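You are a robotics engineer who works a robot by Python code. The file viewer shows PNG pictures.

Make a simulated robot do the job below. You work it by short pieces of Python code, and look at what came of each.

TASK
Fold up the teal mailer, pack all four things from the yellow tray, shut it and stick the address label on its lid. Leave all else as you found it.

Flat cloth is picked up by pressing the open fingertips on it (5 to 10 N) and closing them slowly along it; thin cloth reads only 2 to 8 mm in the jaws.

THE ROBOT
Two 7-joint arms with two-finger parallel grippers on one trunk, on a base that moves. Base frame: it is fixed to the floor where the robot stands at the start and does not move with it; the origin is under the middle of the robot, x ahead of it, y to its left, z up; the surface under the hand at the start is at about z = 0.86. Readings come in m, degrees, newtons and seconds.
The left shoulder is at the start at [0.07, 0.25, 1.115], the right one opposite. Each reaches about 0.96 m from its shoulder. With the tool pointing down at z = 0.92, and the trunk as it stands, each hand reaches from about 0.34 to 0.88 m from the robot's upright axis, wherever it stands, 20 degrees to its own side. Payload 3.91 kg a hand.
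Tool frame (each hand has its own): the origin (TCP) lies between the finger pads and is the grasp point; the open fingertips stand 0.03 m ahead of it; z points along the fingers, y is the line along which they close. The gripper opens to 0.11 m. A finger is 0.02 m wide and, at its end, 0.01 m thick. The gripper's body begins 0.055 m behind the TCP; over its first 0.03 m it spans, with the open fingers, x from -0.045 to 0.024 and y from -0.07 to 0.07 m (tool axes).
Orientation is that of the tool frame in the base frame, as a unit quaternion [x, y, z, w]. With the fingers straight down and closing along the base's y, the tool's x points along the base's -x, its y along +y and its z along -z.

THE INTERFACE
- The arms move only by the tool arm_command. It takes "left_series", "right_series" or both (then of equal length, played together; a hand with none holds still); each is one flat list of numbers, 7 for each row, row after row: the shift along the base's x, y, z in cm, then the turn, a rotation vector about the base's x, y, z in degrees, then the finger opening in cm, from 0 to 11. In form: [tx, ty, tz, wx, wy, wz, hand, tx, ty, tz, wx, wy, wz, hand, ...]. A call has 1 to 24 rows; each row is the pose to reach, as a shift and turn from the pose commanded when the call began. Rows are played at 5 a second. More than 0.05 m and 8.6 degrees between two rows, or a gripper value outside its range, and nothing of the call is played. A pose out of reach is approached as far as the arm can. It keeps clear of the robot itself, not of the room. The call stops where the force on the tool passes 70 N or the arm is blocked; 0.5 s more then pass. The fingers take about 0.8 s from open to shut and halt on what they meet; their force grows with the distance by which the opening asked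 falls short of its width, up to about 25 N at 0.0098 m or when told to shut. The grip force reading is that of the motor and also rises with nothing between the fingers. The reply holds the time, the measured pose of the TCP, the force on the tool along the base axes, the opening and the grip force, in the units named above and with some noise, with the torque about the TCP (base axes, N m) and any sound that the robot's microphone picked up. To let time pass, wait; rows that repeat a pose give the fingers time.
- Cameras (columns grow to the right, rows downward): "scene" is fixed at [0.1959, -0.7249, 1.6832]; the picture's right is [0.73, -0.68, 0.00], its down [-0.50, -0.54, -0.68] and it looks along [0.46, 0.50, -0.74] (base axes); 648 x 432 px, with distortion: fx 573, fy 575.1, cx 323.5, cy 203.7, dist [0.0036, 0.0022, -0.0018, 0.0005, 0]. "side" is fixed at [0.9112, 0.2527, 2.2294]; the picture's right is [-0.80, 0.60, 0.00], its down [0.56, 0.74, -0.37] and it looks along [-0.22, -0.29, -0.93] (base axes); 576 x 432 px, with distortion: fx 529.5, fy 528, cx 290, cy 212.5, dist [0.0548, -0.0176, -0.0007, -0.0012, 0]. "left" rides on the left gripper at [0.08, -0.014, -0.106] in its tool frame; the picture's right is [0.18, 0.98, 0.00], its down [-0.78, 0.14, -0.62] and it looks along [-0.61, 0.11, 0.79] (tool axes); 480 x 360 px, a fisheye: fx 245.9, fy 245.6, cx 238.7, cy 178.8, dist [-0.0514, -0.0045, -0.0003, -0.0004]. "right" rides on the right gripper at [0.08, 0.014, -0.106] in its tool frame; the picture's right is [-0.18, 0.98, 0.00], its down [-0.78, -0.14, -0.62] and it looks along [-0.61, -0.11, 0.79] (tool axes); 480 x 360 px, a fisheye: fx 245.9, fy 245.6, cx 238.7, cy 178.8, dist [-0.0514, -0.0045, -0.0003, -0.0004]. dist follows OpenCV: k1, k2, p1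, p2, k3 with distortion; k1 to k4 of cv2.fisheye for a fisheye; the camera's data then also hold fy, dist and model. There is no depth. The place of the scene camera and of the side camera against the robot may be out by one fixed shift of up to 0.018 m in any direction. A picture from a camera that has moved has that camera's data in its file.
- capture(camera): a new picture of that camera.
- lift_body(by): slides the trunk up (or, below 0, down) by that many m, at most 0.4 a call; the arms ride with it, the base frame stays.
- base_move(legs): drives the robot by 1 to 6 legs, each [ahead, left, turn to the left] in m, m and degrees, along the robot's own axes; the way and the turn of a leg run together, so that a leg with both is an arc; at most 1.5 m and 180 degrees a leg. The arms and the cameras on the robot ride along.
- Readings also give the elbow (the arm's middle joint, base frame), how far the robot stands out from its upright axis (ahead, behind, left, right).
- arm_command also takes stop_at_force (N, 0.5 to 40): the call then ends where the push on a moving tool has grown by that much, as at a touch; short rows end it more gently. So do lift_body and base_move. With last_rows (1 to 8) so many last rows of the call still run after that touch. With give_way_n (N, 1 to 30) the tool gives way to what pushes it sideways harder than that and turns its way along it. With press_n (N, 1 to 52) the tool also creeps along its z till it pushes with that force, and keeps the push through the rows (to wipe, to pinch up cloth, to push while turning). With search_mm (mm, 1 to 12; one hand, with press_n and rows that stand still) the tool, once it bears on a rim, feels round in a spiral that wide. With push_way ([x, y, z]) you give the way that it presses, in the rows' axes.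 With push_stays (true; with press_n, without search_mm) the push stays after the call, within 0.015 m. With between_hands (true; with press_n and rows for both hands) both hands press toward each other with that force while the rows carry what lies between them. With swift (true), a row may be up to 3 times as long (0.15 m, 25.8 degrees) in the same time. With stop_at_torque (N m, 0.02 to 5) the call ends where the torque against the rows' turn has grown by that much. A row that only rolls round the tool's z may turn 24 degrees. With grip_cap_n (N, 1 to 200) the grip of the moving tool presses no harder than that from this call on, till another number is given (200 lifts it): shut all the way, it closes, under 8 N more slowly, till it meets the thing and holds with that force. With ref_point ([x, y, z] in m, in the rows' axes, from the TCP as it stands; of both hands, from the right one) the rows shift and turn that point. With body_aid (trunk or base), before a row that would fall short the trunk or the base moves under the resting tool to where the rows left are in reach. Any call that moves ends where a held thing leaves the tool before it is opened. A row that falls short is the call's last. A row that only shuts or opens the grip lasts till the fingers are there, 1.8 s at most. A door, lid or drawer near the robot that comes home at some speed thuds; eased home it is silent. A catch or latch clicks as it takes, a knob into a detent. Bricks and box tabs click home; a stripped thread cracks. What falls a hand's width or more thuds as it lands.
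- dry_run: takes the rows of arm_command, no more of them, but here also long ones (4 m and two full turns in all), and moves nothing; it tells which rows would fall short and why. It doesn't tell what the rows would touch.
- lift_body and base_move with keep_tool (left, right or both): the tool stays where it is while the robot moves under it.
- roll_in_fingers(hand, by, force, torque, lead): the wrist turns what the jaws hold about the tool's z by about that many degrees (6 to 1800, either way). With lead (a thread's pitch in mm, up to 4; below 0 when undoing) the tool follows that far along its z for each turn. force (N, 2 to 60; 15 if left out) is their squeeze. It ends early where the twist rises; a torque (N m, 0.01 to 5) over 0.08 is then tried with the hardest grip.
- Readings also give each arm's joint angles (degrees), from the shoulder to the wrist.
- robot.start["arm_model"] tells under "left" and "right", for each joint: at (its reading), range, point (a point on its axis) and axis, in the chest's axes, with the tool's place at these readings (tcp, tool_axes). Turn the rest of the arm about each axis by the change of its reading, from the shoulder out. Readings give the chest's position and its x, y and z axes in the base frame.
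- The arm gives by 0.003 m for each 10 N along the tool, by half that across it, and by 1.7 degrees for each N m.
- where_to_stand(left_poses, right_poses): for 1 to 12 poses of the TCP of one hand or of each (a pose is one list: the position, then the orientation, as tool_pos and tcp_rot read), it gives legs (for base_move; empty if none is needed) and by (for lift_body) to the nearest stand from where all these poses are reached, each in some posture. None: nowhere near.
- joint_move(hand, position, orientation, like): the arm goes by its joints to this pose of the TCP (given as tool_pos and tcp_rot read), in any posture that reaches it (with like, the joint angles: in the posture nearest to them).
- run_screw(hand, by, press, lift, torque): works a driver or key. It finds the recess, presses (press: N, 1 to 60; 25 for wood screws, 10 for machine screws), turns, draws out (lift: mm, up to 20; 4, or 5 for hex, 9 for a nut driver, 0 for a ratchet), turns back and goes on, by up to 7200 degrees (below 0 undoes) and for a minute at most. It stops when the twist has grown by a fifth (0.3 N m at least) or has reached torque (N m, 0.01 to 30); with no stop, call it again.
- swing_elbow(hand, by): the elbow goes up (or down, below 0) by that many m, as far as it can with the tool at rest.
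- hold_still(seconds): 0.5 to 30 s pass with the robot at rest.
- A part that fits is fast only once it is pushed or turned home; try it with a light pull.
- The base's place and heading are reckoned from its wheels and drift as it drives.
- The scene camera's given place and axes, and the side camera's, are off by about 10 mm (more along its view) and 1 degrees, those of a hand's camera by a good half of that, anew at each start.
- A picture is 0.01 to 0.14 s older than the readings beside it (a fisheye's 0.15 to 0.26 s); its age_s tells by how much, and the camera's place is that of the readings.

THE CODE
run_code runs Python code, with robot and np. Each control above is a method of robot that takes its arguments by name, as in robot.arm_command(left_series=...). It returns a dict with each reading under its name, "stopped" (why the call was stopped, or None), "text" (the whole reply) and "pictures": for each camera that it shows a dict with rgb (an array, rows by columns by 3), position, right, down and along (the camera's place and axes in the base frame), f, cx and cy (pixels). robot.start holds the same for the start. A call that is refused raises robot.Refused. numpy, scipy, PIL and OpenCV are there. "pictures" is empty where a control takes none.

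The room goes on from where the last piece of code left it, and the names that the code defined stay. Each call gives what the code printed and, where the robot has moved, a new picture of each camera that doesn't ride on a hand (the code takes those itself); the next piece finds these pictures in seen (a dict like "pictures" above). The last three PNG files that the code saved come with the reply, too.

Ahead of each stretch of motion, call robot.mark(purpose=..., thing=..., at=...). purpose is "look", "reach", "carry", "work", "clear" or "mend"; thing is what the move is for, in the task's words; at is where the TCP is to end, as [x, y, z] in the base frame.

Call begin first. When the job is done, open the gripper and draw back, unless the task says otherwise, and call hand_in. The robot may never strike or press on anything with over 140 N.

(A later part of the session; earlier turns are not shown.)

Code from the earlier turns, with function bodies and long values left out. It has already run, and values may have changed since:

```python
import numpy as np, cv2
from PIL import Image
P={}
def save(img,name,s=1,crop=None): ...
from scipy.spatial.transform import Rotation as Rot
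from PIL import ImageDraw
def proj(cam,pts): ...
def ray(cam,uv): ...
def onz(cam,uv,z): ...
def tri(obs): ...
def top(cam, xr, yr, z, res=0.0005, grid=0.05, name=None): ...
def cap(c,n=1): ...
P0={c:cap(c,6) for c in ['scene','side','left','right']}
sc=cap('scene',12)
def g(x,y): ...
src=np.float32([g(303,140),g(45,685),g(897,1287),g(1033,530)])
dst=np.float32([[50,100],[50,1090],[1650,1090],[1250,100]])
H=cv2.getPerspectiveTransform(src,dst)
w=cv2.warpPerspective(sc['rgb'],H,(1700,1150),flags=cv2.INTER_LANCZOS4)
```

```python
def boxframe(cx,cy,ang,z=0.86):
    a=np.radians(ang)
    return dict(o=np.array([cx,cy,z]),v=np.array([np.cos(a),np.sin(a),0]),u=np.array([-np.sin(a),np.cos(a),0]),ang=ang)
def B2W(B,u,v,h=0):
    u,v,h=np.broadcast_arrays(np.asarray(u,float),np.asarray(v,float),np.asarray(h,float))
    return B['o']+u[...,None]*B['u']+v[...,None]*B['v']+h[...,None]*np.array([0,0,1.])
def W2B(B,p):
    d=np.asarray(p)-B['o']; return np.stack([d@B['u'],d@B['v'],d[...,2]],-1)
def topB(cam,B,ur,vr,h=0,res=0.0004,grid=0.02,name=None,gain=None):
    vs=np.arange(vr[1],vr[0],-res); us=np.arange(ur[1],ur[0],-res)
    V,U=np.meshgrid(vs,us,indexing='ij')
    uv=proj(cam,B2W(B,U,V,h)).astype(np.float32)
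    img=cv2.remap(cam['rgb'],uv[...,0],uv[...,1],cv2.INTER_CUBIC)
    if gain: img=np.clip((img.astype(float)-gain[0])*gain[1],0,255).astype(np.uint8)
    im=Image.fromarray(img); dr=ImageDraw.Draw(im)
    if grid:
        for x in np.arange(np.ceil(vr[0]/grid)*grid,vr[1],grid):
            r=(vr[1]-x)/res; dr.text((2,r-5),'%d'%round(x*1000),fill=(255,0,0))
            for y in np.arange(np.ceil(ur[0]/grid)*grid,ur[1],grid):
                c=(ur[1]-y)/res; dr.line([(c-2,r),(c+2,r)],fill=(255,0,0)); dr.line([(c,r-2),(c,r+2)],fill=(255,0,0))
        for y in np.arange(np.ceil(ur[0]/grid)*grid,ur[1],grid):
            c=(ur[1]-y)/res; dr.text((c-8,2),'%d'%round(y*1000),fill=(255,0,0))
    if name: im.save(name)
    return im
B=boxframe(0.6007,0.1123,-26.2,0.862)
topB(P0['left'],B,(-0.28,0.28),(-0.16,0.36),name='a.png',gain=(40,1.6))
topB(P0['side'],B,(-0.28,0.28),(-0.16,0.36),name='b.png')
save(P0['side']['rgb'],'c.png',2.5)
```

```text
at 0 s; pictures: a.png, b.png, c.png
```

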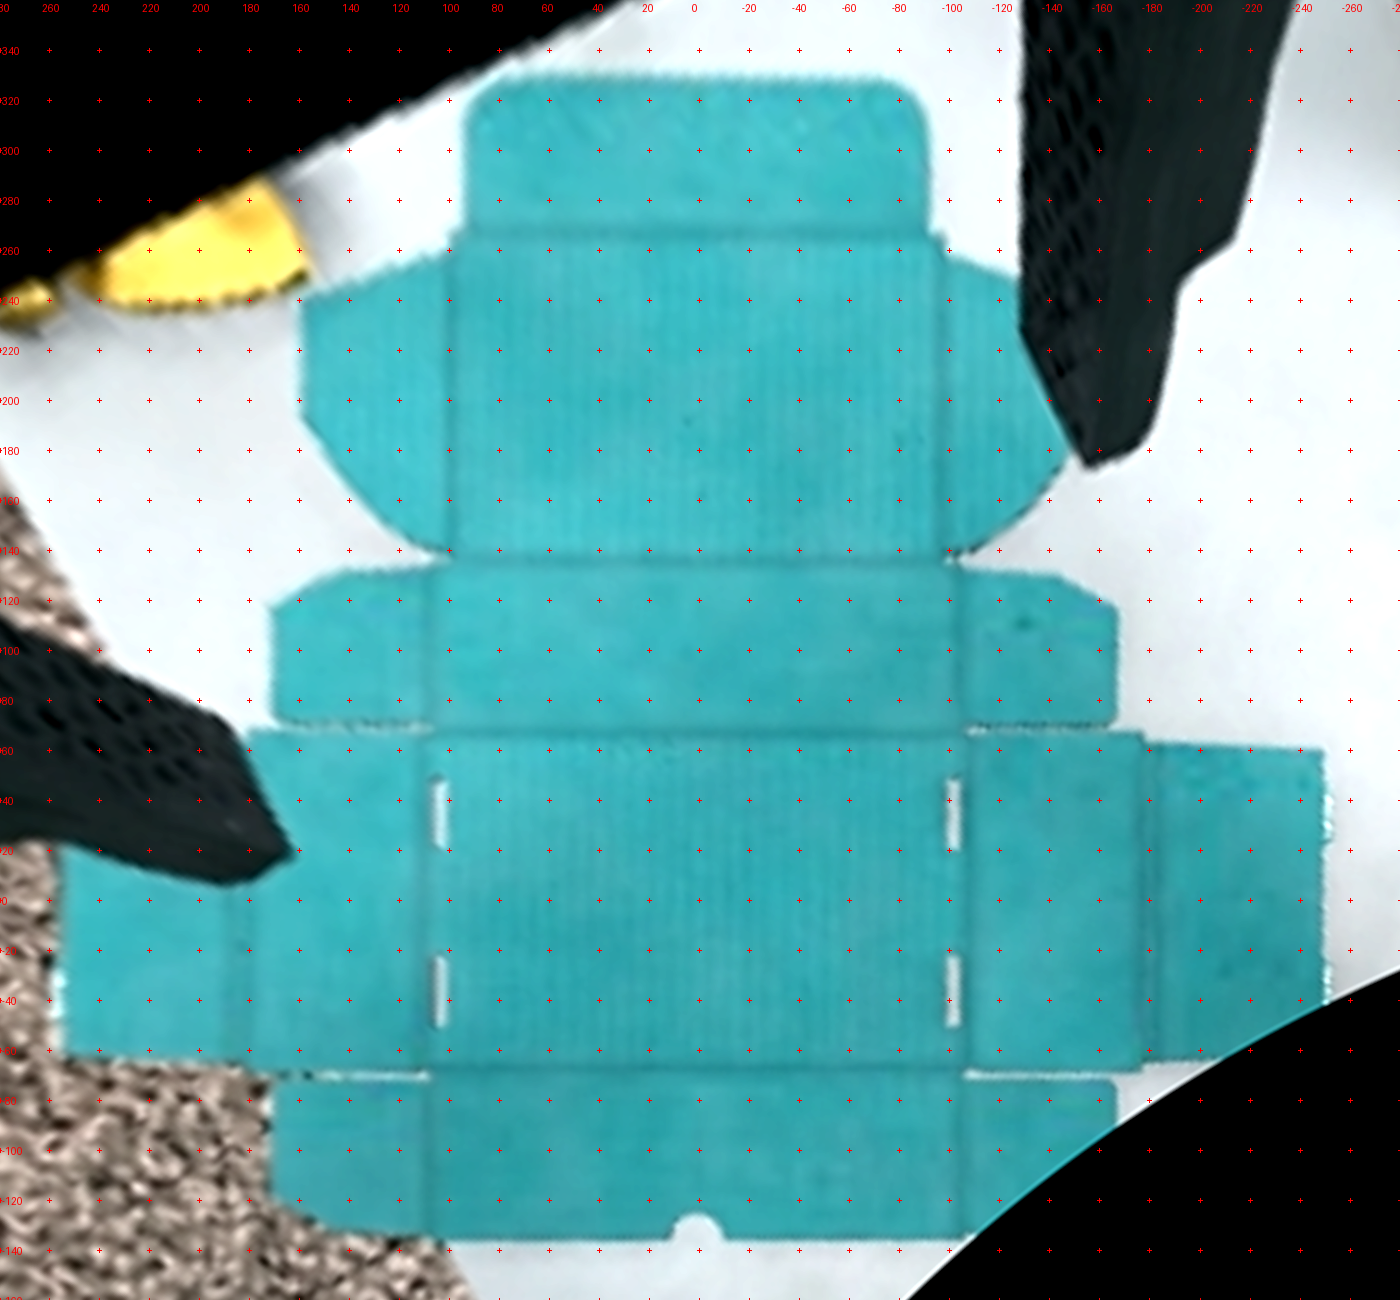

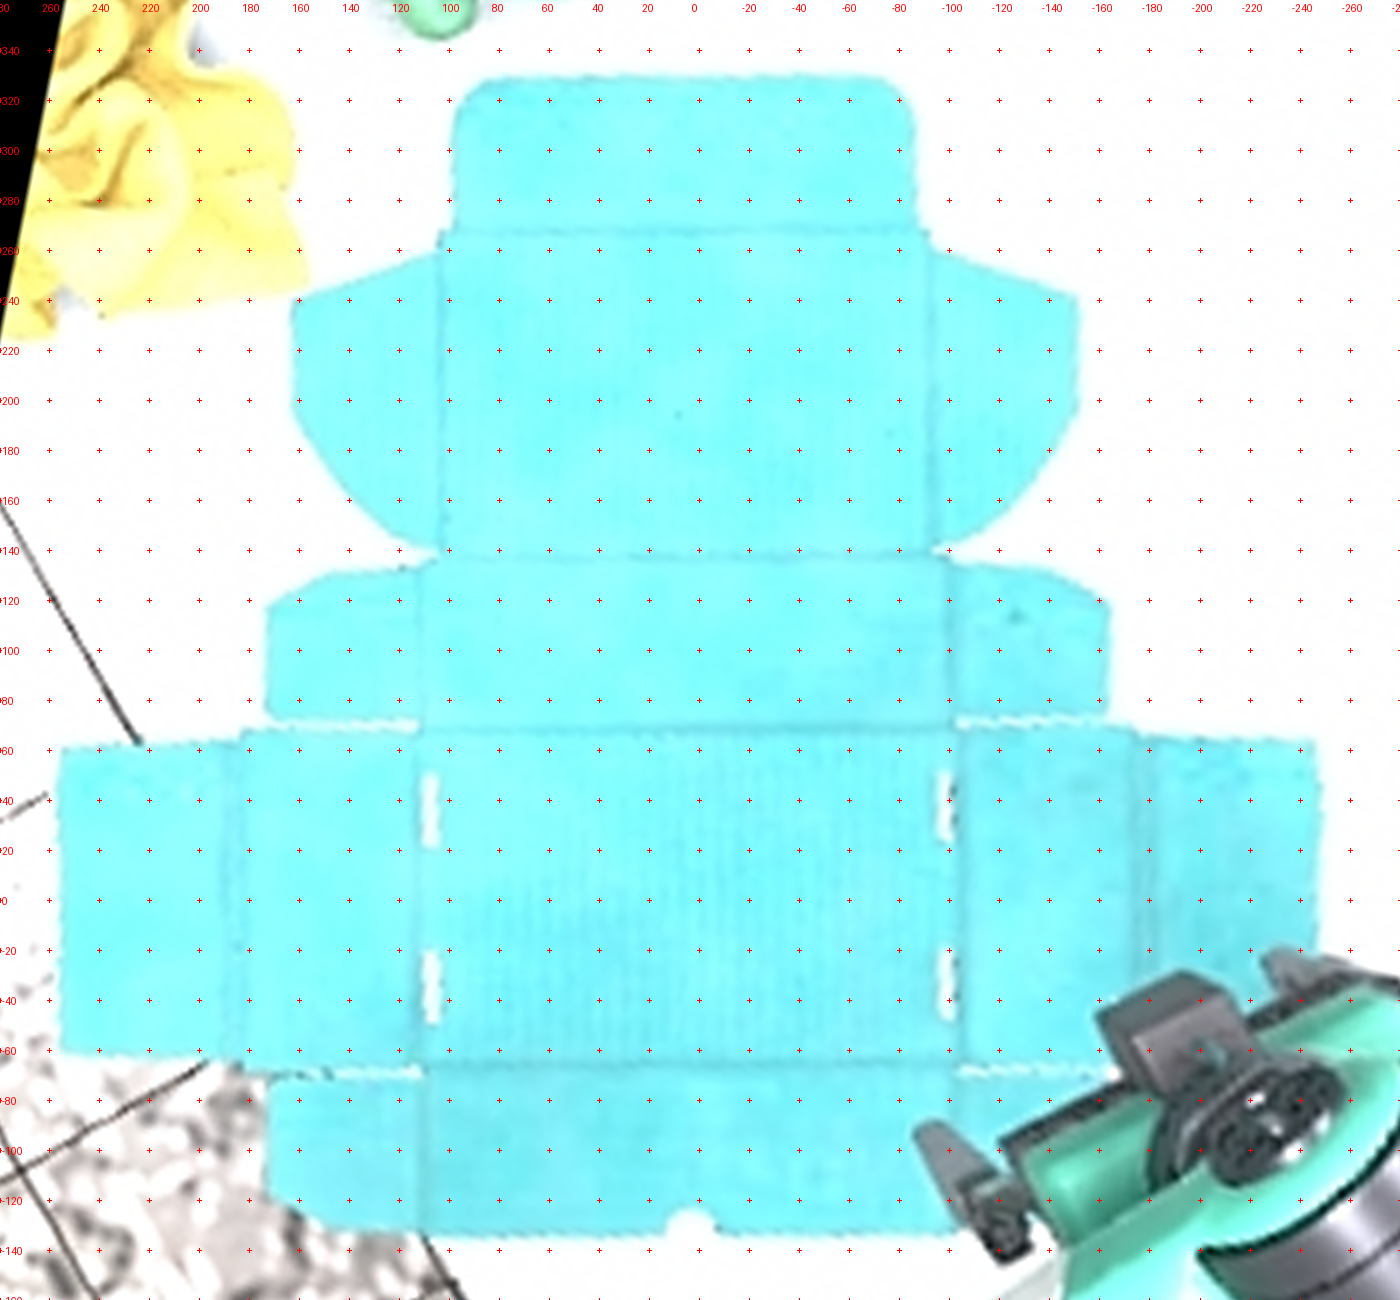

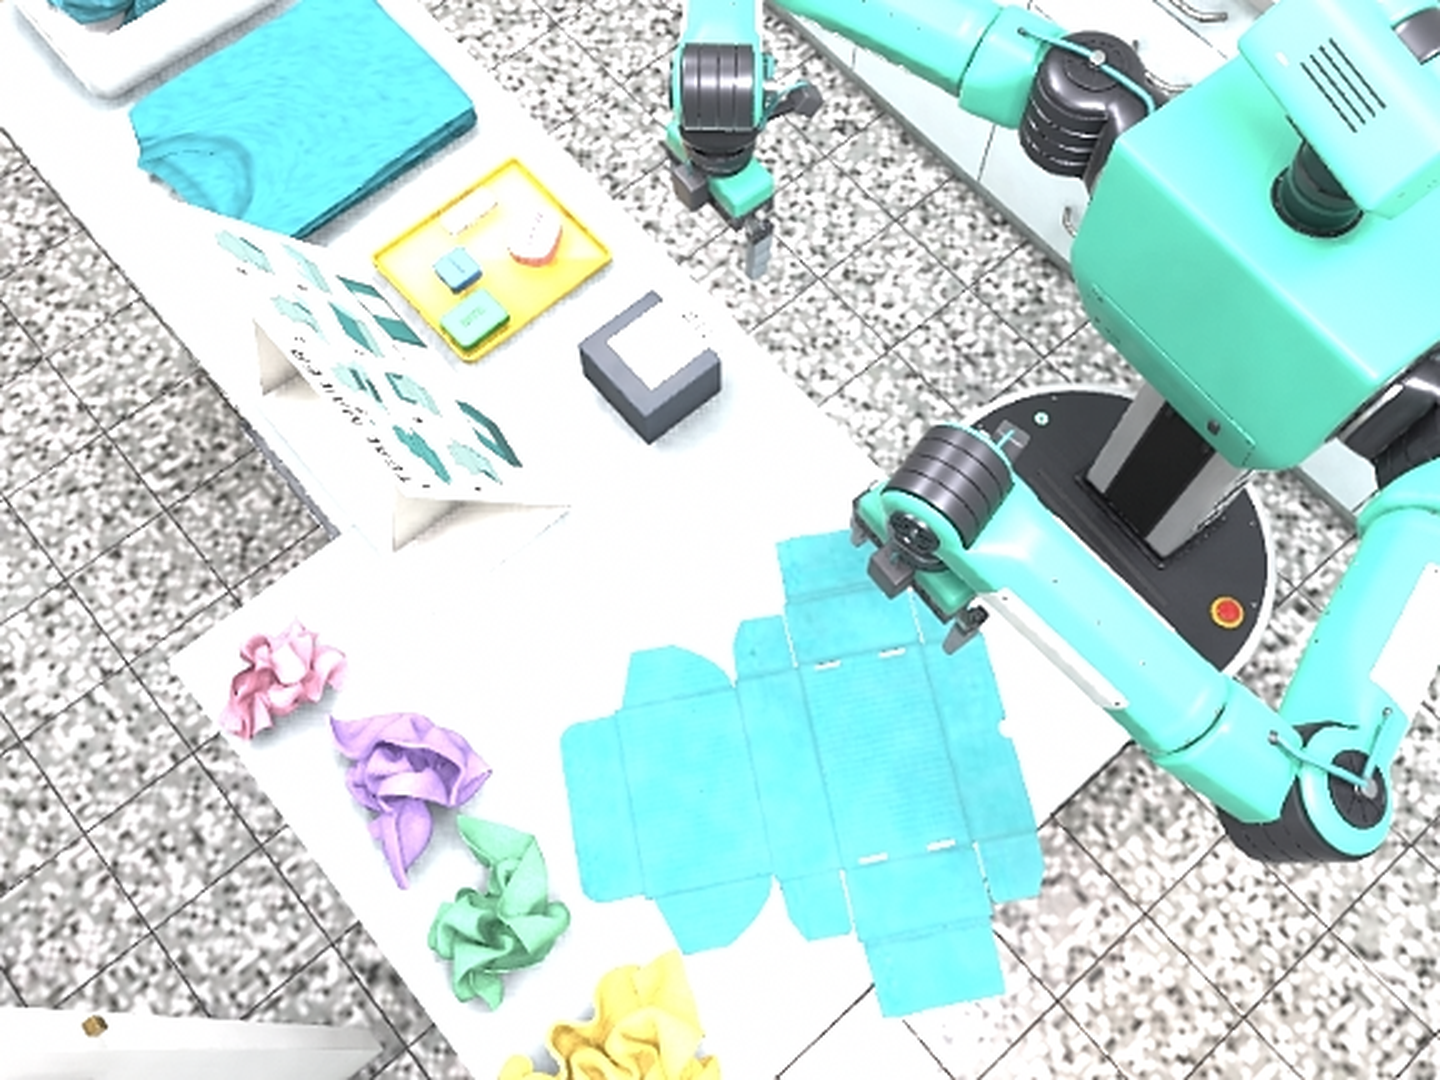

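```python
from scipy.spatial.transform import Slerp
from scipy.interpolate import PchipInterpolator
R0=np.diag([-1.,1,-1])
def rx(a): return Rot.from_euler('x',a,degrees=True).as_matrix()
def ry(a): return Rot.from_euler('y',a,degrees=True).as_matrix()
def rz(a): return Rot.from_euler('z',a,degrees=True).as_matrix()
def ori(head=0,fwd=0,left=0):
    """heading about z; then tilt so that the fingers point forward (+x) by fwd and to the left (+y) by left (deg, as a tilt vector)"""
    t=Rot.from_rotvec(np.radians([left,-fwd,0])).as_matrix()
    return t@rz(head)@R0
def quat(R): return Rot.from_matrix(R).as_quat().tolist()
def tip2tcp(tip,R,off=(0,0,0.03)): return np.asarray(tip,float)-R@np.asarray(off,float)
LAST=dict(robot.start)
CMD={h:[np.array(LAST[h+'_tool_pos']),Rot.from_quat(LAST[h+'_tcp_rot']).as_matrix(),0.11] for h in('left','right')}
def meas(h,r=None):
    r=r or LAST
    return np.array(r[h+'_tool_pos']),Rot.from_quat(r[h+'_tcp_rot']).as_matrix()
def show(r,hands=('left','right')):
    s='t=%.1f stopped=%s'%(r['t'],r['stopped'])
    for h in hands:
        p,R=meas(h,r)
        s+='\n %s tcp %s tip %s F %s T %s w %.4f g %.1f q %s'%(h,p.round(4),(p+R[:,2]*0.03).round(4),r[h+'_force'],r[h+'_wrist_torque'],r[h+'_width'],r[h+'_gripper_force'],r[h+'_joint angles'])
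    known=('t:','left_','right_','trunk travel','robot x','stands out','chest')
    for l in r['text'].split('\n'):
        if not l.startswith(known): s+='\n | '+l
    print(s)
def resync(h,r=None):
    p,R=meas(h,r); CMD[h][0]=p; CMD[h][1]=R
def dense(start,wps,smooth=True,n=400):
    ps=np.array([start[0]]+[w[0] for w in wps],float); Rs=Rot.from_matrix([start[1]]+[w[1] for w in wps]); ws=np.array([start[2]]+[w[2] for w in wps],float)
    ang=np.degrees((Rs[1:]*Rs[:-1].inv()).magnitude())
    d=np.maximum(np.maximum(np.linalg.norm(np.diff(ps,axis=0),axis=1)/0.045,ang/8),1e-3)
    s=np.r_[0,np.cumsum(d)]; t=np.linspace(0,s[-1],n)
    if smooth and len(ps)>2: P=PchipInterpolator(s,ps)(t)
    else: P=np.stack([np.interp(t,s,ps[:,i]) for i in range(3)],1)
    return P,Slerp(s,Rs)(t),np.interp(t,s,ws)
def plan(h,wps,step=0.04,astep=7.5,n=None,ease=True,smooth=True,start=None):
    P,Rs,W=dense(start or CMD[h],wps,smooth)
    ds=np.maximum(np.linalg.norm(np.diff(P,axis=0),axis=1)/step,np.degrees((Rs[1:]*Rs[:-1].inv()).magnitude())/astep)+1e-9
    s=np.r_[0,np.cumsum(ds)]
    need=max(1,int(np.ceil(s[-1]+(1 if ease and s[-1]>1.5 else 0))))
    n=max(n or 0,need)
    wgt=np.ones(n)
    if ease and n>=3: wgt[0]=wgt[-1]=0.5
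    c=np.cumsum(wgt)/wgt.sum()*s[-1]
    f=np.interp(c,s,np.arange(len(s)))
    sl=Slerp(np.arange(len(s)),Rs)
    return [(np.array([np.interp(x,np.arange(len(s)),P[:,i]) for i in range(3)]),sl(min(x,len(s)-1)).as_matrix(),float(np.interp(x,np.arange(len(s)),W))) for x in f]
def series(h,rows,base=None):
    p0,Rb,_=base or CMD[h]; out=[]
    for p,R,w in rows:
        out+=list((p-p0)*100)+list(np.degrees(Rot.from_matrix(R@Rb.T).as_rotvec()))+[float(np.clip(w*100,0,11))]
    return [round(float(x),4) for x in out]
def play(left=None,right=None,quiet=False,**kw):
    global LAST
    rows={h:list(v) for h,v in(('left',left),('right',right)) if v}
    n=max(len(v) for v in rows.values())
    for v in rows.values(): v+= [v[-1]]*(n-len(v))
    k=int(np.ceil(n/24)); m=int(np.ceil(n/k))
    for i in range(0,n,m):
        r=robot.arm_command(**{h+'_series':series(h,v[i:i+m]) for h,v in rows.items()},**kw)
        LAST=r
        for h,v in rows.items():
            e=v[i:i+m][-1]; CMD[h]=[e[0].copy(),e[1].copy(),e[2]]
            if r['stopped'] or 'press_n' in kw or 'give_way_n' in kw: resync(h)
            else:
                p,R=meas(h); err=np.linalg.norm(p-e[0]); ae=np.degrees(Rot.from_matrix(R@e[1].T).magnitude())
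                if err>0.003 or ae>1.5: print('!! off',h,(p-e[0]).round(4),round(ae,1))
        if r['stopped']: break
    if not quiet: show(r)
    return r
def go(left=None,right=None,step=0.04,astep=7.5,n=None,smooth=True,**kw):
    ws={h:v for h,v in(('left',left),('right',right)) if v}
    n=max(len(plan(h,v,step,astep,n,smooth=smooth)) for h,v in ws.items())
    return play(**{h:plan(h,v,step,astep,n,smooth=smooth) for h,v in ws.items()},**kw)
def dry(left=None,right=None):
    r=robot.dry_run(**{h+'_series':series(h,v) for h,v in(('left',left),('right',right)) if v})
    print(r['text']); return r
def mark(p,t,at): robot.mark(purpose=p,thing=t,at=[round(float(x),3) for x in at])
B=boxframe(0.6007+0.0005,0.1123+0.001,-26.2,0.862)
Rl=ori(-26.2)
p1=B2W(B,0.04,0,0.03)
Bt=boxframe(0.495,0.048,0,0.862)
p2=B2W(Bt,0.04,0,0.03)
dry(left=[(p1+[0,0,0.1],Rl,0.1),(p1,Rl,0.1),(p2,ori(0),0.1)])
Rr=ori(0,38,18)
dry(right=[(tip2tcp(B2W(Bt,-0.08,-0.15,0.06),Rr),Rr,0),(tip2tcp(B2W(Bt,-0.08,-0.125,-0.02),Rr),Rr,0),(tip2tcp(B2W(Bt,-0.08,-0.07,0.05),Rr),Rr,0)])
dry(right=[(B2W(Bt,-0.03,0.2,0.2),ori(-90),0.11),(B2W(Bt,-0.03,0.28,0.03),ori(-90),0.11)])
```

```text
every row is in reach
right hand would fall short: row 1, 2, 3 (row 1: joint 4 at its end (1 is at the shoulder); short by 0.216 m and 23.0 degrees; the last pose is in reach with the trunk moved by 0.05 m; with body_aid the robot looks for a place from which the rows are in reach)
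every row is in reach
at 0 s; pictures: scene, side
```

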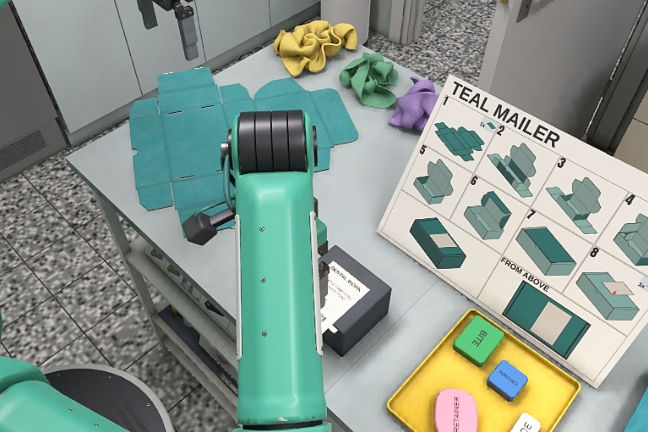

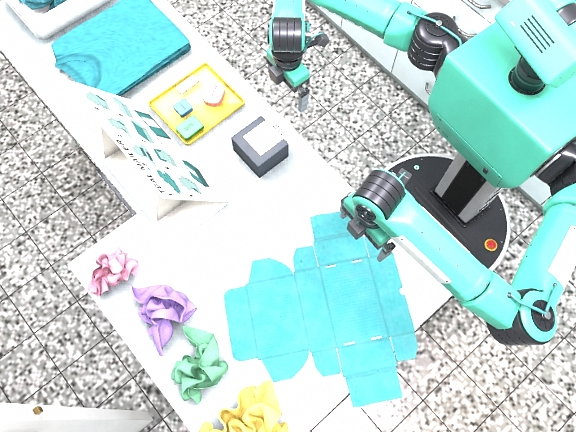

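```python
from scipy.optimize import least_squares
AM=robot.start['arm_model']
def chest(r=None):
    r=r or LAST
    return np.array(r['chest position']),np.array(r['chest axes']).T
def fk(h,q,ch=None):
    m=AM[h]; R=np.eye(3); t=np.zeros(3); pts=[];axs=[]
    for i in range(7):
        a=np.array(m['axis'][i]); a/=np.linalg.norm(a); p=np.array(m['point'][i])
        pts.append(R@p+t); axs.append(R@a)
        Ri=Rot.from_rotvec(a*np.radians(q[i]-m['at'][i])).as_matrix()
        t=R@(p-Ri@p)+t; R=R@Ri
    c,C=ch or chest()
    return c+C@(R@np.array(m['tcp'])+t),C@R@np.array(m['tool_axes']).T,np.array([c+C@p for p in pts]),np.array([C@a for a in axs])
def ik(h,p,R,q0=None,ch=None,w=2e-4):
    q0=np.array(LAST[h+'_joint angles'] if q0 is None else q0,float)
    rg=np.array(AM[h]['range']); q0=np.clip(q0,rg[:,0]+.01,rg[:,1]-.01)
    def f(q):
        pp,RR,_,_=fk(h,q,ch)
        return np.r_[(pp-p)*10,Rot.from_matrix(RR@R.T).as_rotvec()*2,(q-q0)*w]
    s=least_squares(f,q0,bounds=(rg[:,0],rg[:,1]))
    pp,RR,pts,_=fk(h,s.x,ch)
    return s.x,np.linalg.norm(pp-p),np.degrees(Rot.from_matrix(RR@R.T).magnitude()),pts
print(fk('right',LAST['right_joint angles'])[:2])
c,C=chest()
for dz in(0,0.06,0.12):
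    ch=(c+[0,0,dz],C)
    print('dz',dz)
    Rr=ori(0,25,15)
    for nm,h,p,R in [('front','right',tip2tcp(B2W(Bt,-0.08,-0.128,-0.02),Rr),Rr),('tuck','right',B2W(Bt,-0.03,0.275,0.03),ori(-90)),('flapR','right',B2W(Bt,-0.2,0,0.03),ori(0)),
        ('hold','left',B2W(Bt,0.04,0,0.03),ori(0)),('flapL','left',B2W(Bt,0.2,0,0.01),ori(0)),('flapL180','left',B2W(Bt,0.2,0,0.01),ori(180)),('tuckL','left',B2W(Bt,0.03,0.275,0.03),ori(90))]:
        q,e,ae,pts=ik(h,p,R,ch=ch); print(nm,q.round(0),round(e,4),round(ae,1),'elbow',pts[3].round(2))
dry(right=[(tip2tcp(B2W(Bt,-0.08,-0.15,0.06),Rr),Rr,0),(tip2tcp(B2W(Bt,-0.08,-0.128,-0.02),Rr),Rr,0),(tip2tcp(B2W(Bt,-0.08,-0.07,0.05),Rr),Rr,0)])
```

```text
(array([ 0.43171041, -0.37901941,  1.09440723]), array([[-1.00001906, -0.00108978,  0.00365785],
       [-0.00107817,  1.00000115, -0.001202  ],
       [-0.00365673, -0.00120533, -1.00002138]]))
dz 0
front [  58.   29.  -80.  144. -141.  101.  -78.] 0.003 0.6 elbow [ 0.38 -0.42  0.92]
tuck [  85.   -5.  -80.   33. -102.   91.  -52.] 0.0 0.0 elbow [ 0.47 -0.19  1.08]
flapR [  73.   41.  -75.  117. -100.   99. -106.] 0.0 0.0 elbow [ 0.37 -0.5   1.03]
hold [  79.   32.  -82.  114.  -98.   96. -100.] 0.0 0.0 elbow [0.41 0.45 1.05]
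flapL [  76.   55.  -82.  119.  -98.   91. -117.] 0.0 0.0 elbow [0.31 0.57 1.06]
flapL180 [ 133.   -3. -147.  144. -133.   53. -172.] 0.1626 46.4 elbow [0.37 0.22 1.37]
tuckL [ 84.   9. -82.  47. -99.  91. -52.] 0.0 0.0 elbow [0.47 0.29 1.08]
dz 0.06
front [  49.   31.  -84.  141. -153.   95.  -83.] 0.0 0.0 elbow [ 0.34 -0.44  0.94]
tuck [  80.   -7.  -82.   30. -103.   86.  -54.] 0.0 0.0 elbow [ 0.46 -0.18  1.11]
flapR [  67.   41.  -77.  116. -106.   95. -108.] 0.0 0.0 elbow [ 0.36 -0.5   1.06]
hold [  74.   32.  -85.  112. -104.   91. -101.] 0.0 0.0 elbow [0.41 0.45 1.08]
flapL [  72.   55.  -86.  117. -104.   85. -118.] 0.0 0.0 elbow [0.31 0.56 1.1 ]
flapL180 [ 120.    6. -147.  142. -139.   63. -172.] 0.1524 50.2 elbow [0.43 0.28 1.36]
tuckL [  80.    8.  -83.   45. -101.   87.  -53.] 0.0 0.0 elbow [0.46 0.29 1.11]
dz 0.12
front [  42.   33.  -87.  136. -161.   88.  -85.] 0.0 0.0 elbow [ 0.3  -0.45  0.98]
tuck [  77.  -10.  -83.   21. -103.   81.  -58.] 0.0 0.0 elbow [ 0.45 -0.16  1.14]
flapR [  62.   40.  -80.  113. -113.   90. -110.] 0.0 0.0 elbow [ 0.35 -0.49  1.09]
hold [  70.   32.  -89.  109. -110.   86. -102.] 0.0 0.0 elbow [0.4  0.44 1.11]
flapL [  68.   53.  -90.  113. -109.   79. -118.] 0.0 0.0 elbow [0.31 0.56 1.14]
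flapL180 [ 102.   28. -147.  127. -164.   48. -172.] 0.1104 59.2 elbow [0.42 0.43 1.29]
tuckL [  76.    6.  -85.   41. -102.   82.  -55.] 0.0 0.0 elbow [0.46 0.27 1.14]
right hand would fall short: row 1, 2, 3 (row 1: joint 4 at its end (1 is at the shoulder); short by 0.176 m and 13.0 degrees; another posture of the arm reaches the last pose; with body_aid the robot looks for a place from which the rows are in reach)
at 0 s; pictures: scene, side
```

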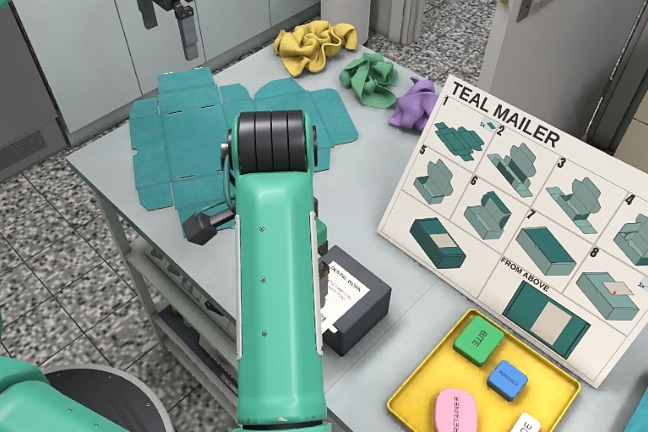

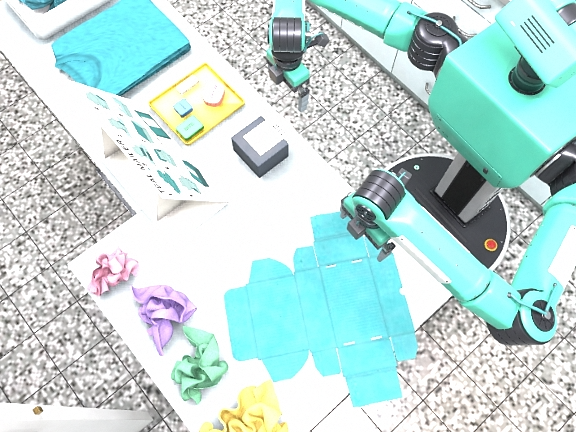

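```python
p1=B2W(B,0.035,0,0.03)
mark('reach','teal mailer',p1+[0,0,0.07])
LAST=robot.lift_body(by=0.10,keep_tool='both'); show(LAST)
resync('left');resync('right')
print(LAST['chest position'])
r=go(left=[(p1+[0,0,0.07],Rl,0.10)])
L1=cap('left',4); R1=cap('right',4)
save(L1['rgb'],'a.png',2)
topB(L1,B,(-0.28,0.28),(-0.16,0.36),name='b.png',gain=(40,1.6))
```

```text
t=2.1 stopped=None
 left tcp [0.56   0.0475 1.1737] tip [0.5599 0.0476 1.1437] F [0.4, 0.2, -0.2] T [-0.01, 0.01, -0.02] w 0.1101 g 0.0 q [94.2, 22.0, -72.5, 95.6, -84.1, 108.6, -104.8]
 right tcp [ 0.4346 -0.381   1.0925] tip [ 0.4345 -0.3809  1.0625] F [-0.2, -0.7, -0.3] T [-0.03, -0.01, 0.01] w 0.1101 g 0.1 q [78.4, 76.9, -64.5, 125.3, -83.8, 103.1, -131.5]
[0.0046, -0.0008, 1.2118]
t=4.9 stopped=None
 left tcp [0.6153 0.1451 0.9646] tip [0.6153 0.145  0.9346] F [0.4, 0.2, -0.1] T [0.04, 0.0, -0.02] w 0.0999 g 0.1 q [82.7, 34.0, -88.3, 94.2, -96.2, 87.8, -146.2]
 right tcp [ 0.4354 -0.3797  1.0936] tip [ 0.4353 -0.3796  1.0636] F [0.3, 0.4, 0.0] T [0.04, 0.01, -0.03] w 0.1101 g 0.2 q [78.3, 77.0, -64.6, 125.3, -84.0, 102.9, -131.6]
 | left joints allow a turn about the tool's z of: [20.0, -320.0]
at 5 s; pictures: scene, side, a.png, b.png
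```

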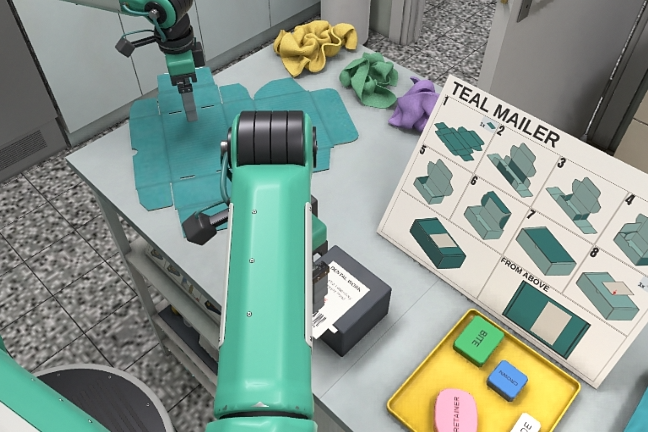

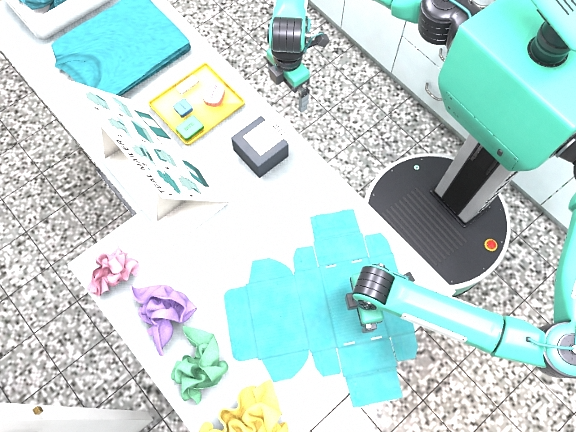

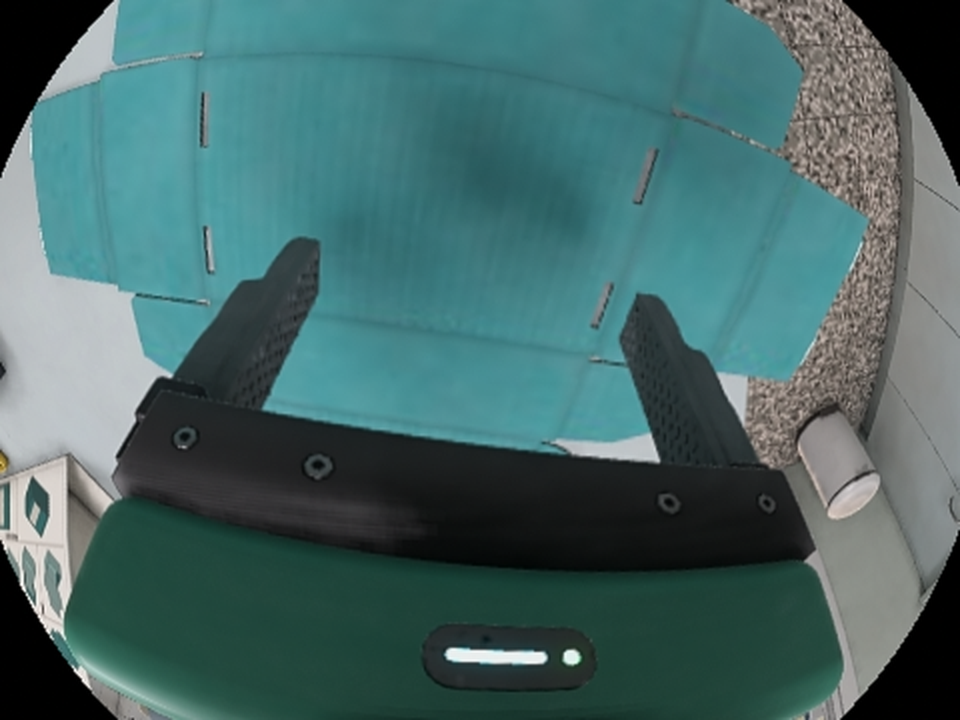

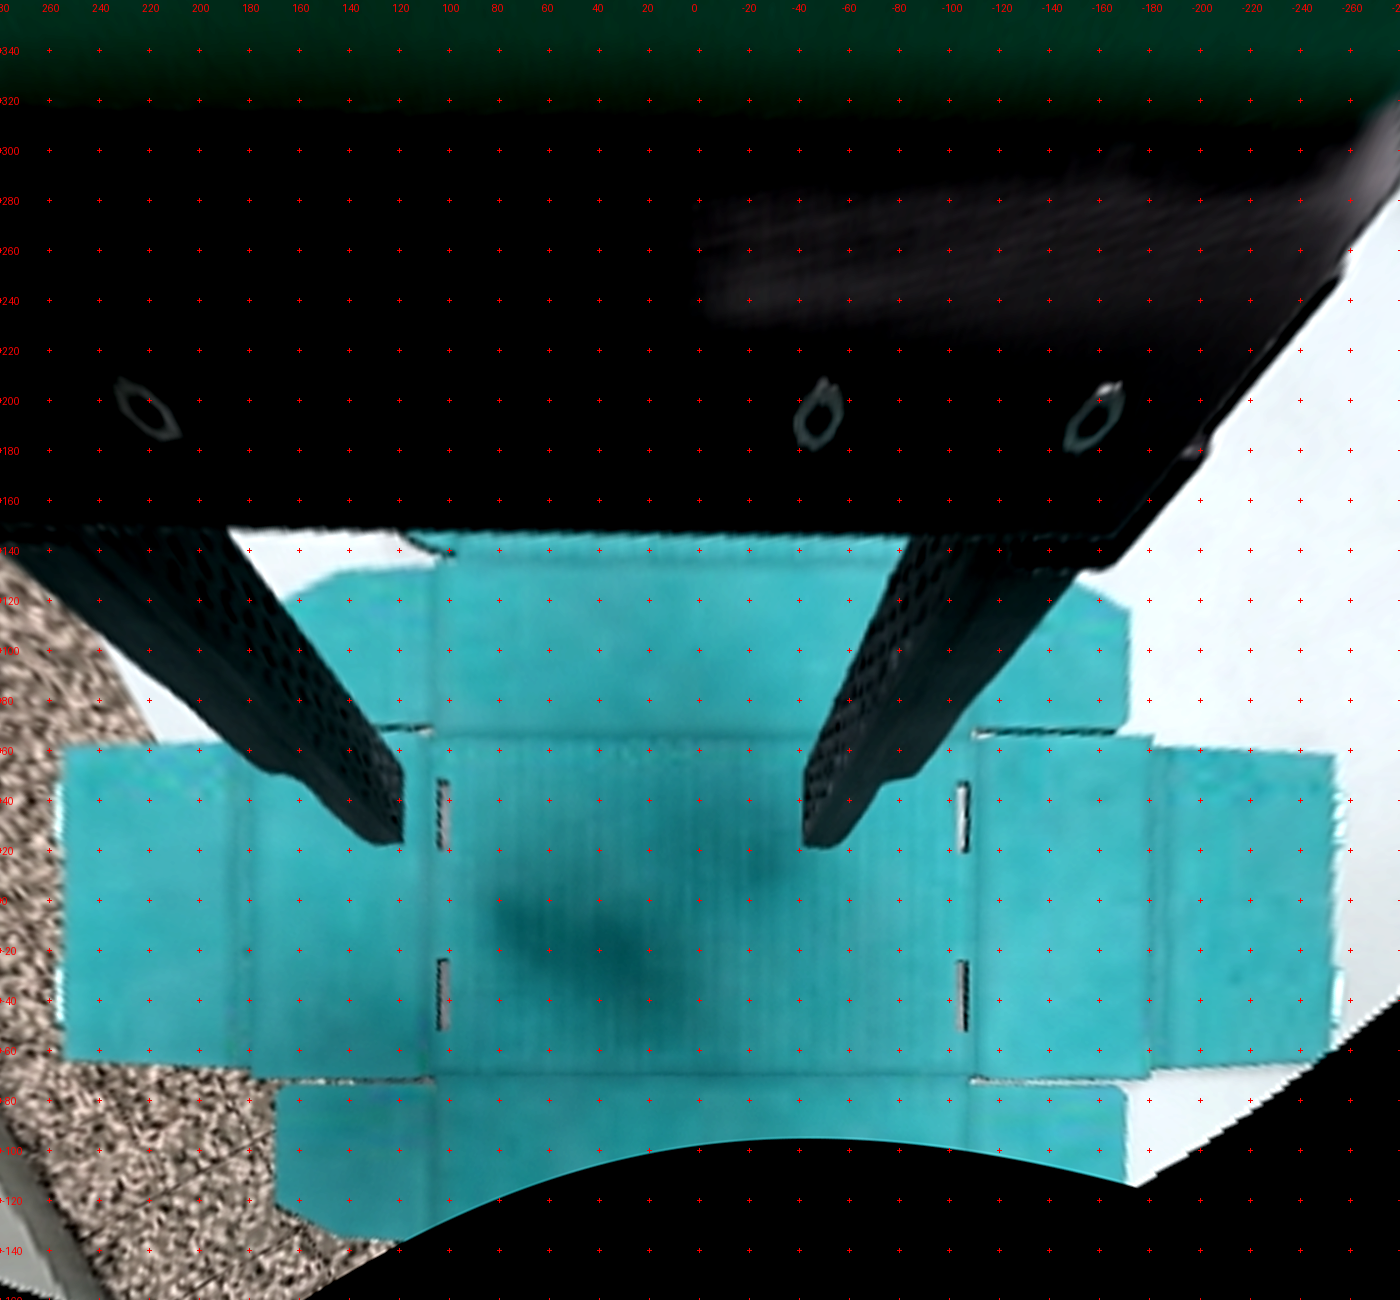

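```python
S1={c:cap(c,6) for c in['scene','side']}
mark('reach','teal mailer',p1)
r=go(left=[(p1+[0,0,0.014],Rl,0.10)],quiet=True)
r=go(left=[(p1+[0,0,-0.012],Rl,0.10)],step=0.003,stop_at_force=4)
def fmean(s=0.5):
    global LAST
    LAST=robot.hold_still(seconds=s); show(LAST); return LAST
L2=cap('left',4)
save(L2['rgb'],'a.png',2)
```

```text
t=8.0 stopped=stopped in row 8 (left hand): the force on the tool changed by as much as was asked; the commanded pose now lies on the row's line, as far along as the tool got
 left tcp [0.6149 0.1446 0.8938] tip [0.6149 0.1446 0.8638] F [-0.7, -0.5, 0.1] T [0.01, 0.01, -0.02] w 0.0999 g 0.0 q [77.3, 33.0, -91.0, 91.6, -101.0, 82.3, -147.0]
 right tcp [ 0.4356 -0.3798  1.0934] tip [ 0.4355 -0.3797  1.0634] F [-0.2, 0.6, 0.0] T [-0.01, 0.0, 0.02] w 0.1101 g 0.0 q [78.3, 76.9, -64.6, 125.3, -84.0, 102.9, -131.6]
 | left joints allow a turn about the tool's z of: [20.0, -330.0]
 | stopped in row 8 (left hand): the force on the tool changed by as much as was asked; the commanded pose now lies on the row's line, as far along as the tool got
at 8 s; pictures: scene, side, a.png
```

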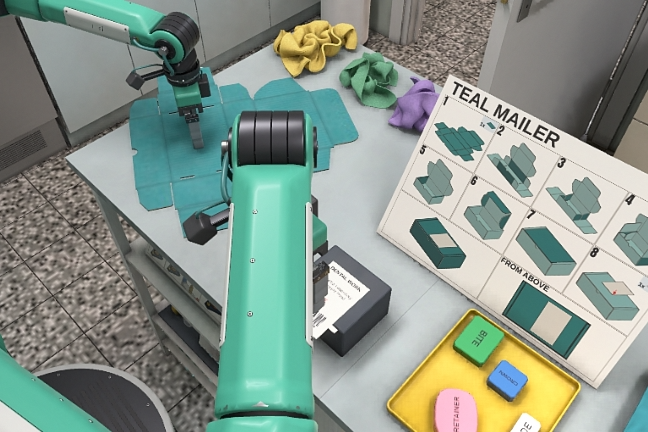

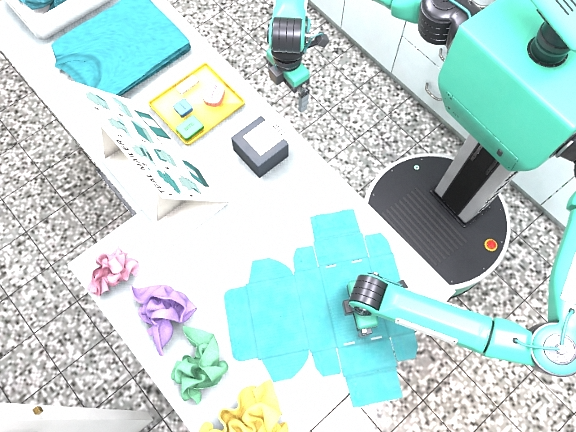

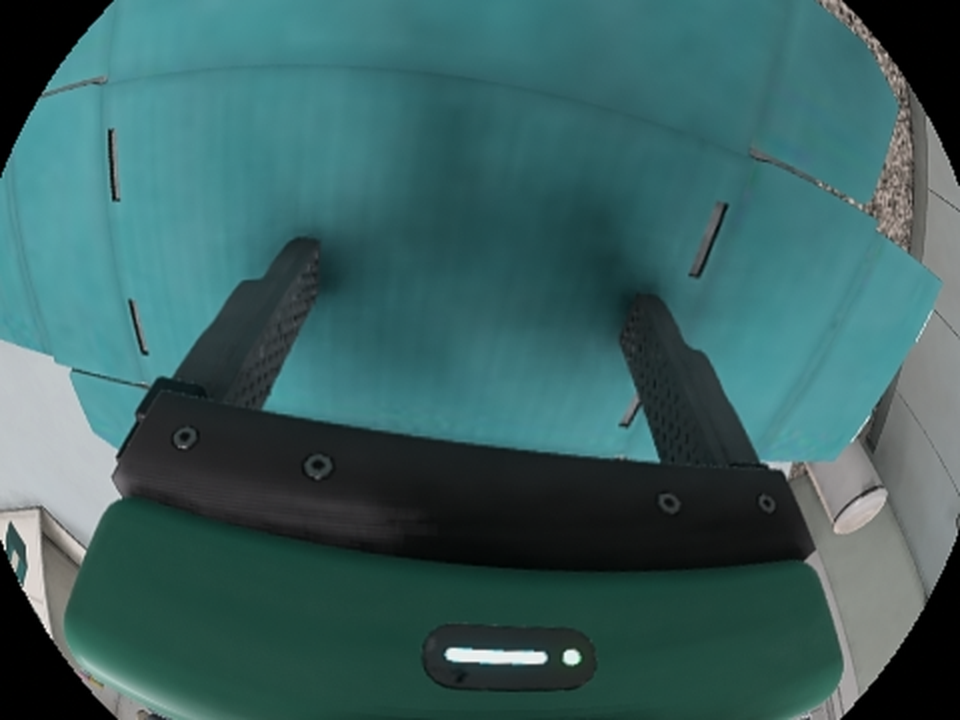

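```python
from scipy.ndimage import map_coordinates, gaussian_filter1d
S2={c:cap(c,6) for c in['scene','side']}
# nominal hand camera mounts, recovered from the pictures' data
def camR(c): 
    M=np.stack([c['right'],c['down'],c['along']],1); U,_,Vt=np.linalg.svd(M); return U@Vt
def corr(c,x):
    R=camR(c); d=dict(c)
    d['position']=c['position']+R@np.asarray(x[:3])
    R2=R@Rot.from_rotvec(x[3:6]).as_matrix()
    d['right'],d['down'],d['along']=R2[:,0],R2[:,1],R2[:,2]
    return d
G0=dict(bu=108.5,bv=67.5,eu=106,fv=135.5,lv=135.5,tv=267,te=329,lu=98,s1=178,s2=184.5,se=251,ee=168.5,we=157.5,sl=102.5)
def lines(G):
    L=[]
    L+=[('c',(-100,-G['bv']),(100,-G['bv'])),('c',(-100,G['bv']),(100,G['bv'])),('c',(-92,G['lv']),(92,G['lv'])),('c',(-88,G['tv']),(88,G['tv']))]
    L+=[('e',(-95,-G['fv']),(-20,-G['fv'])),('e',(20,-G['fv']),(95,-G['fv'])),('e',(65,G['te']),(-65,G['te']))]
    for s in(1,-1):
        L+=[('c',(s*G['eu'],-128),(s*G['eu'],-78)),('c',(s*G['eu'],78),(s*G['eu'],128)),('c',(s*G['lu'],150),(s*G['lu'],252)),('c',(s*G['bu'],-14),(s*G['bu'],14))]
        for u,v0,v1 in((G['se'],-15,15),(G['ee'],-110,-80),(G['ee'],80,110),(G['we'],202,235)):
            L+=[('e',(s*u,s*v0 if v0==-v1 else (v0 if s>0 else v1)),(s*u,s*v1 if v0==-v1 else (v1 if s>0 else v0)))]
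        L+=[('s',(s*G['sl'],26),(s*G['sl'],45)),('s',(s*G['sl'],-45),(s*G['sl'],-26))]
    return L
def chroma(img):
    f=img.astype(float); return (f[...,1]+f[...,2])/2-f[...,0]
def measure(cam,Bx,G,rng=4.0,dens=8):
    img=cam['rgb']; ch=chroma(img); lum=img[...,1].astype(float)+img[...,2]+img[...,0]
    out=[]; t=np.arange(-rng-3,rng+3.01,0.25)
    for li,(k,a,b) in enumerate(lines(G)):
        a=np.array(a,float);b=np.array(b,float); Ln=np.linalg.norm(b-a); d=(b-a)/Ln; n=np.array([d[1],-d[0]])
        m=max(1,int(Ln/18))
        for j in range(m):
            s=np.linspace(j,j+1,14)*Ln/m
            pts=a+s[:,None,None]*d+t[None,:,None]*n
            uv=proj(cam,B2W(Bx,pts[...,0]/1000,pts[...,1]/1000))
            if uv.min()<3 or uv[...,0].max()>img.shape[1]-4 or uv[...,1].max()>img.shape[0]-4: continue
            C=map_coordinates(ch,[uv[...,1],uv[...,0]],order=3); Lm=map_coordinates(lum,[uv[...,1],uv[...,0]],order=3)
            c=C.mean(0); l=Lm.mean(0); inn=np.abs(t)<=rng
            if k=='c':
                if C.min()<40 or Lm.std(0).max()>25: continue
                y=gaussian_filter1d(l,3,order=2,mode='nearest'); i=np.argmax(np.where(inn,y,-1e9))
                if l[0]+l[-1]-2*l[i]<12: continue
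            elif k=='s':
                if min(C[:,0].min(),C[:,-1].min())<35: continue
                y=-gaussian_filter1d(c,4,mode='nearest'); i=np.argmax(np.where(inn,y,-1e9))
                if c[0]-c[i]<12: continue
            else:
                y=np.abs(gaussian_filter1d(c,3,order=1,mode='nearest')); i=np.argmax(np.where(inn,y,-1e9))
                if abs(c[0]-c[-1])<30 or max(C[:,0].min(),C[:,-1].min())<40 or min(l[0],l[-1])<200: continue
            if abs(t[i])>=rng-.01: continue
            p=a+s.mean()*d+t[i]*n
            out.append((li,proj(cam,B2W(Bx,p[0]/1000,p[1]/1000))))
    return out
def lineres(cam,Bx,G,ms):
    if not ms: return np.zeros(0)
    Ls=lines(G); q=W2B(Bx,onz(cam,np.array([m[1] for m in ms]),Bx['o'][2]))[:,:2]*1000
    r=[]
    for (li,_),p in zip(ms,q):
        k,a,b=Ls[li]; a=np.array(a,float);d=np.array(b,float)-a; d/=np.linalg.norm(d)
        r.append((p-a)@np.array([d[1],-d[0]])*(1 if k!='e' else 0.6))
    return np.array(r)
ZT=0.8632
CAL={c:np.zeros(6) for c in['left','right','scene','side']}
views=[('left',P0['left']),('left',L1),('left',L2)]
Bx=boxframe(0.6007,0.1123,-26.2,ZT); G=dict(G0); keys=list(G0)
for it in range(3):
    M=[measure(corr(c,CAL[n]),Bx,G) for n,c in views]
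    def f(x):
        b=boxframe(x[0],x[1],x[2],ZT); g=dict(zip(keys,x[9:]))
        return np.concatenate([lineres(corr(c,x[3:9]),b,g,m)/0.4 for (n,c),m in zip(views,M)]+[x[3:6]/0.004,x[6:9]/0.008,(x[9:]-np.array([G0[k] for k in keys]))/3])
    s=least_squares(f,np.r_[Bx['o'][:2],Bx['ang'],CAL['left'],[G[k] for k in keys]],loss='soft_l1',x_scale='jac')
    x=s.x; Bx=boxframe(x[0],x[1],x[2],ZT); CAL['left']=x[3:9]; G=dict(zip(keys,x[9:]))
    print([len(m) for m in M],[np.round(np.median(np.abs(lineres(corr(c,CAL[n]),Bx,G,m))),2) for (n,c),m in zip(views,M)],x[:3].round(4),(x[3:6]*1000).round(1),np.degrees(x[6:9]).round(2))
print({k:round(v,1) for k,v in G.items()})
print(np.sqrt(np.diag(np.linalg.inv(s.jac.T@s.jac)))[:9])
save(L2['rgb'],'a.png',8,(110,100,200,180))
save(L2['rgb'],'b.png',8,(280,130,370,210))
```

```text
[84, 39, 18] [np.float64(0.18), np.float64(0.17), np.float64(0.38)] [  0.6018   0.1145 -26.0704] [1.1 2.8 4.5] [ 0.4   0.06 -0.3 ]
[84, 39, 19] [np.float64(0.18), np.float64(0.21), np.float64(0.38)] [  0.6022   0.1147 -26.016 ] [1.5 2.8 5. ] [ 0.36  0.05 -0.37]
[84, 39, 19] [np.float64(0.21), np.float64(0.05), np.float64(0.47)] [  0.6023   0.1147 -26.0209] [1.5 2.9 5.1] [ 0.37  0.05 -0.37]
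{'bu': np.float64(107.3), 'bv': np.float64(66.2), 'eu': np.float64(105.4), 'fv': np.float64(134.3), 'lv': np.float64(134.7), 'tv': np.float64(263.3), 'te': np.float64(324.8), 'lu': np.float64(96.6), 's1': np.float64(178.0), 's2': np.float64(184.5), 'se': np.float64(249.4), 'ee': np.float64(167.0), 'we': np.float64(155.3), 'sl': np.float64(101.6)}
[0.00129528 0.0016989  0.48170909 0.00245628 0.00106791 0.00095699
 0.00155632 0.00500744 0.0067637 ]
at 8 s; pictures: a.png, b.png
```

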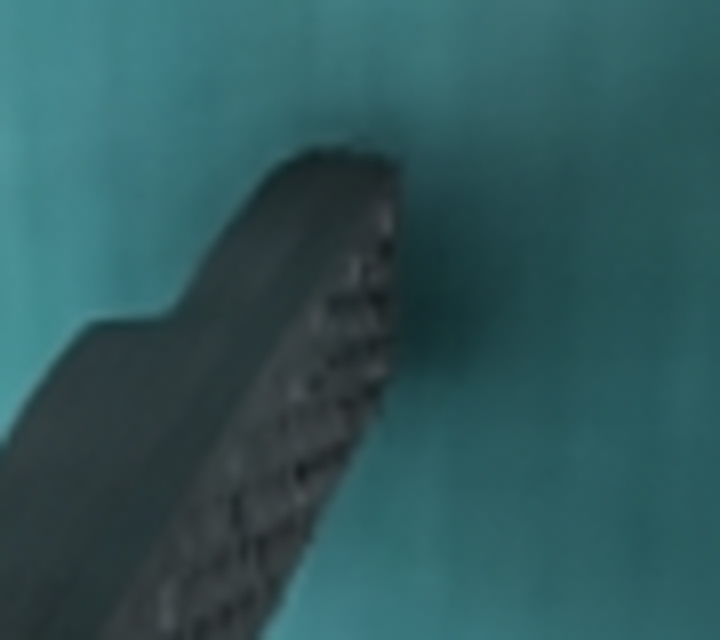

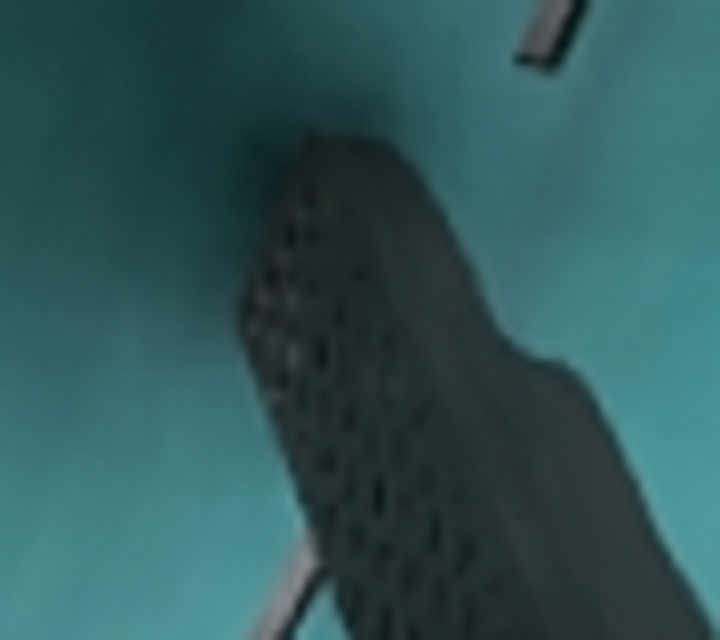

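```python
MOUNT={}
for h in('left','right'):
    p,R=meas(h); c=cap(h,3)
    MOUNT[h]=(R.T@(c['position']-p),R.T@camR(c)); print(h,MOUNT[h][0].round(4))
def toolcam(h,x,c):
    d=dict(c); d['position']=MOUNT[h][0]; d['right'],d['down'],d['along']=MOUNT[h][1].T
    return corr(d,x)
FP=np.array([[0.01,-0.05,0.03],[-0.01,-0.05,0.03],[0.01,0.05,0.03],[-0.01,0.05,0.03]])
FU=np.array([[159.8,119.6],[159.3,145.8],[318.1,146.4],[309.3,169.3]])
print(proj(toolcam('left',np.zeros(6),L2),FP)-FU)
print(proj(toolcam('left',CAL['left'],L2),FP)-FU)
save(R1['rgb'],'a.png',8,(110,130,200,210))
save(R1['rgb'],'b.png',8,(300,100,390,180))
```

```text
left [ 0.0803 -0.0143 -0.1053]
right [ 0.0805  0.0135 -0.1056]
[[ 2.93004002  5.5627179 ]
 [ 2.86791656  5.95584581]
 [-2.9415532   3.31746196]
 [-3.67760854  4.08974217]]
[[-1.33167475  0.39063652]
 [-1.46451592  1.77128659]
 [-2.9542112  -0.09858256]
 [-4.01631738  1.62636325]]
at 8 s; pictures: a.png, b.png
```

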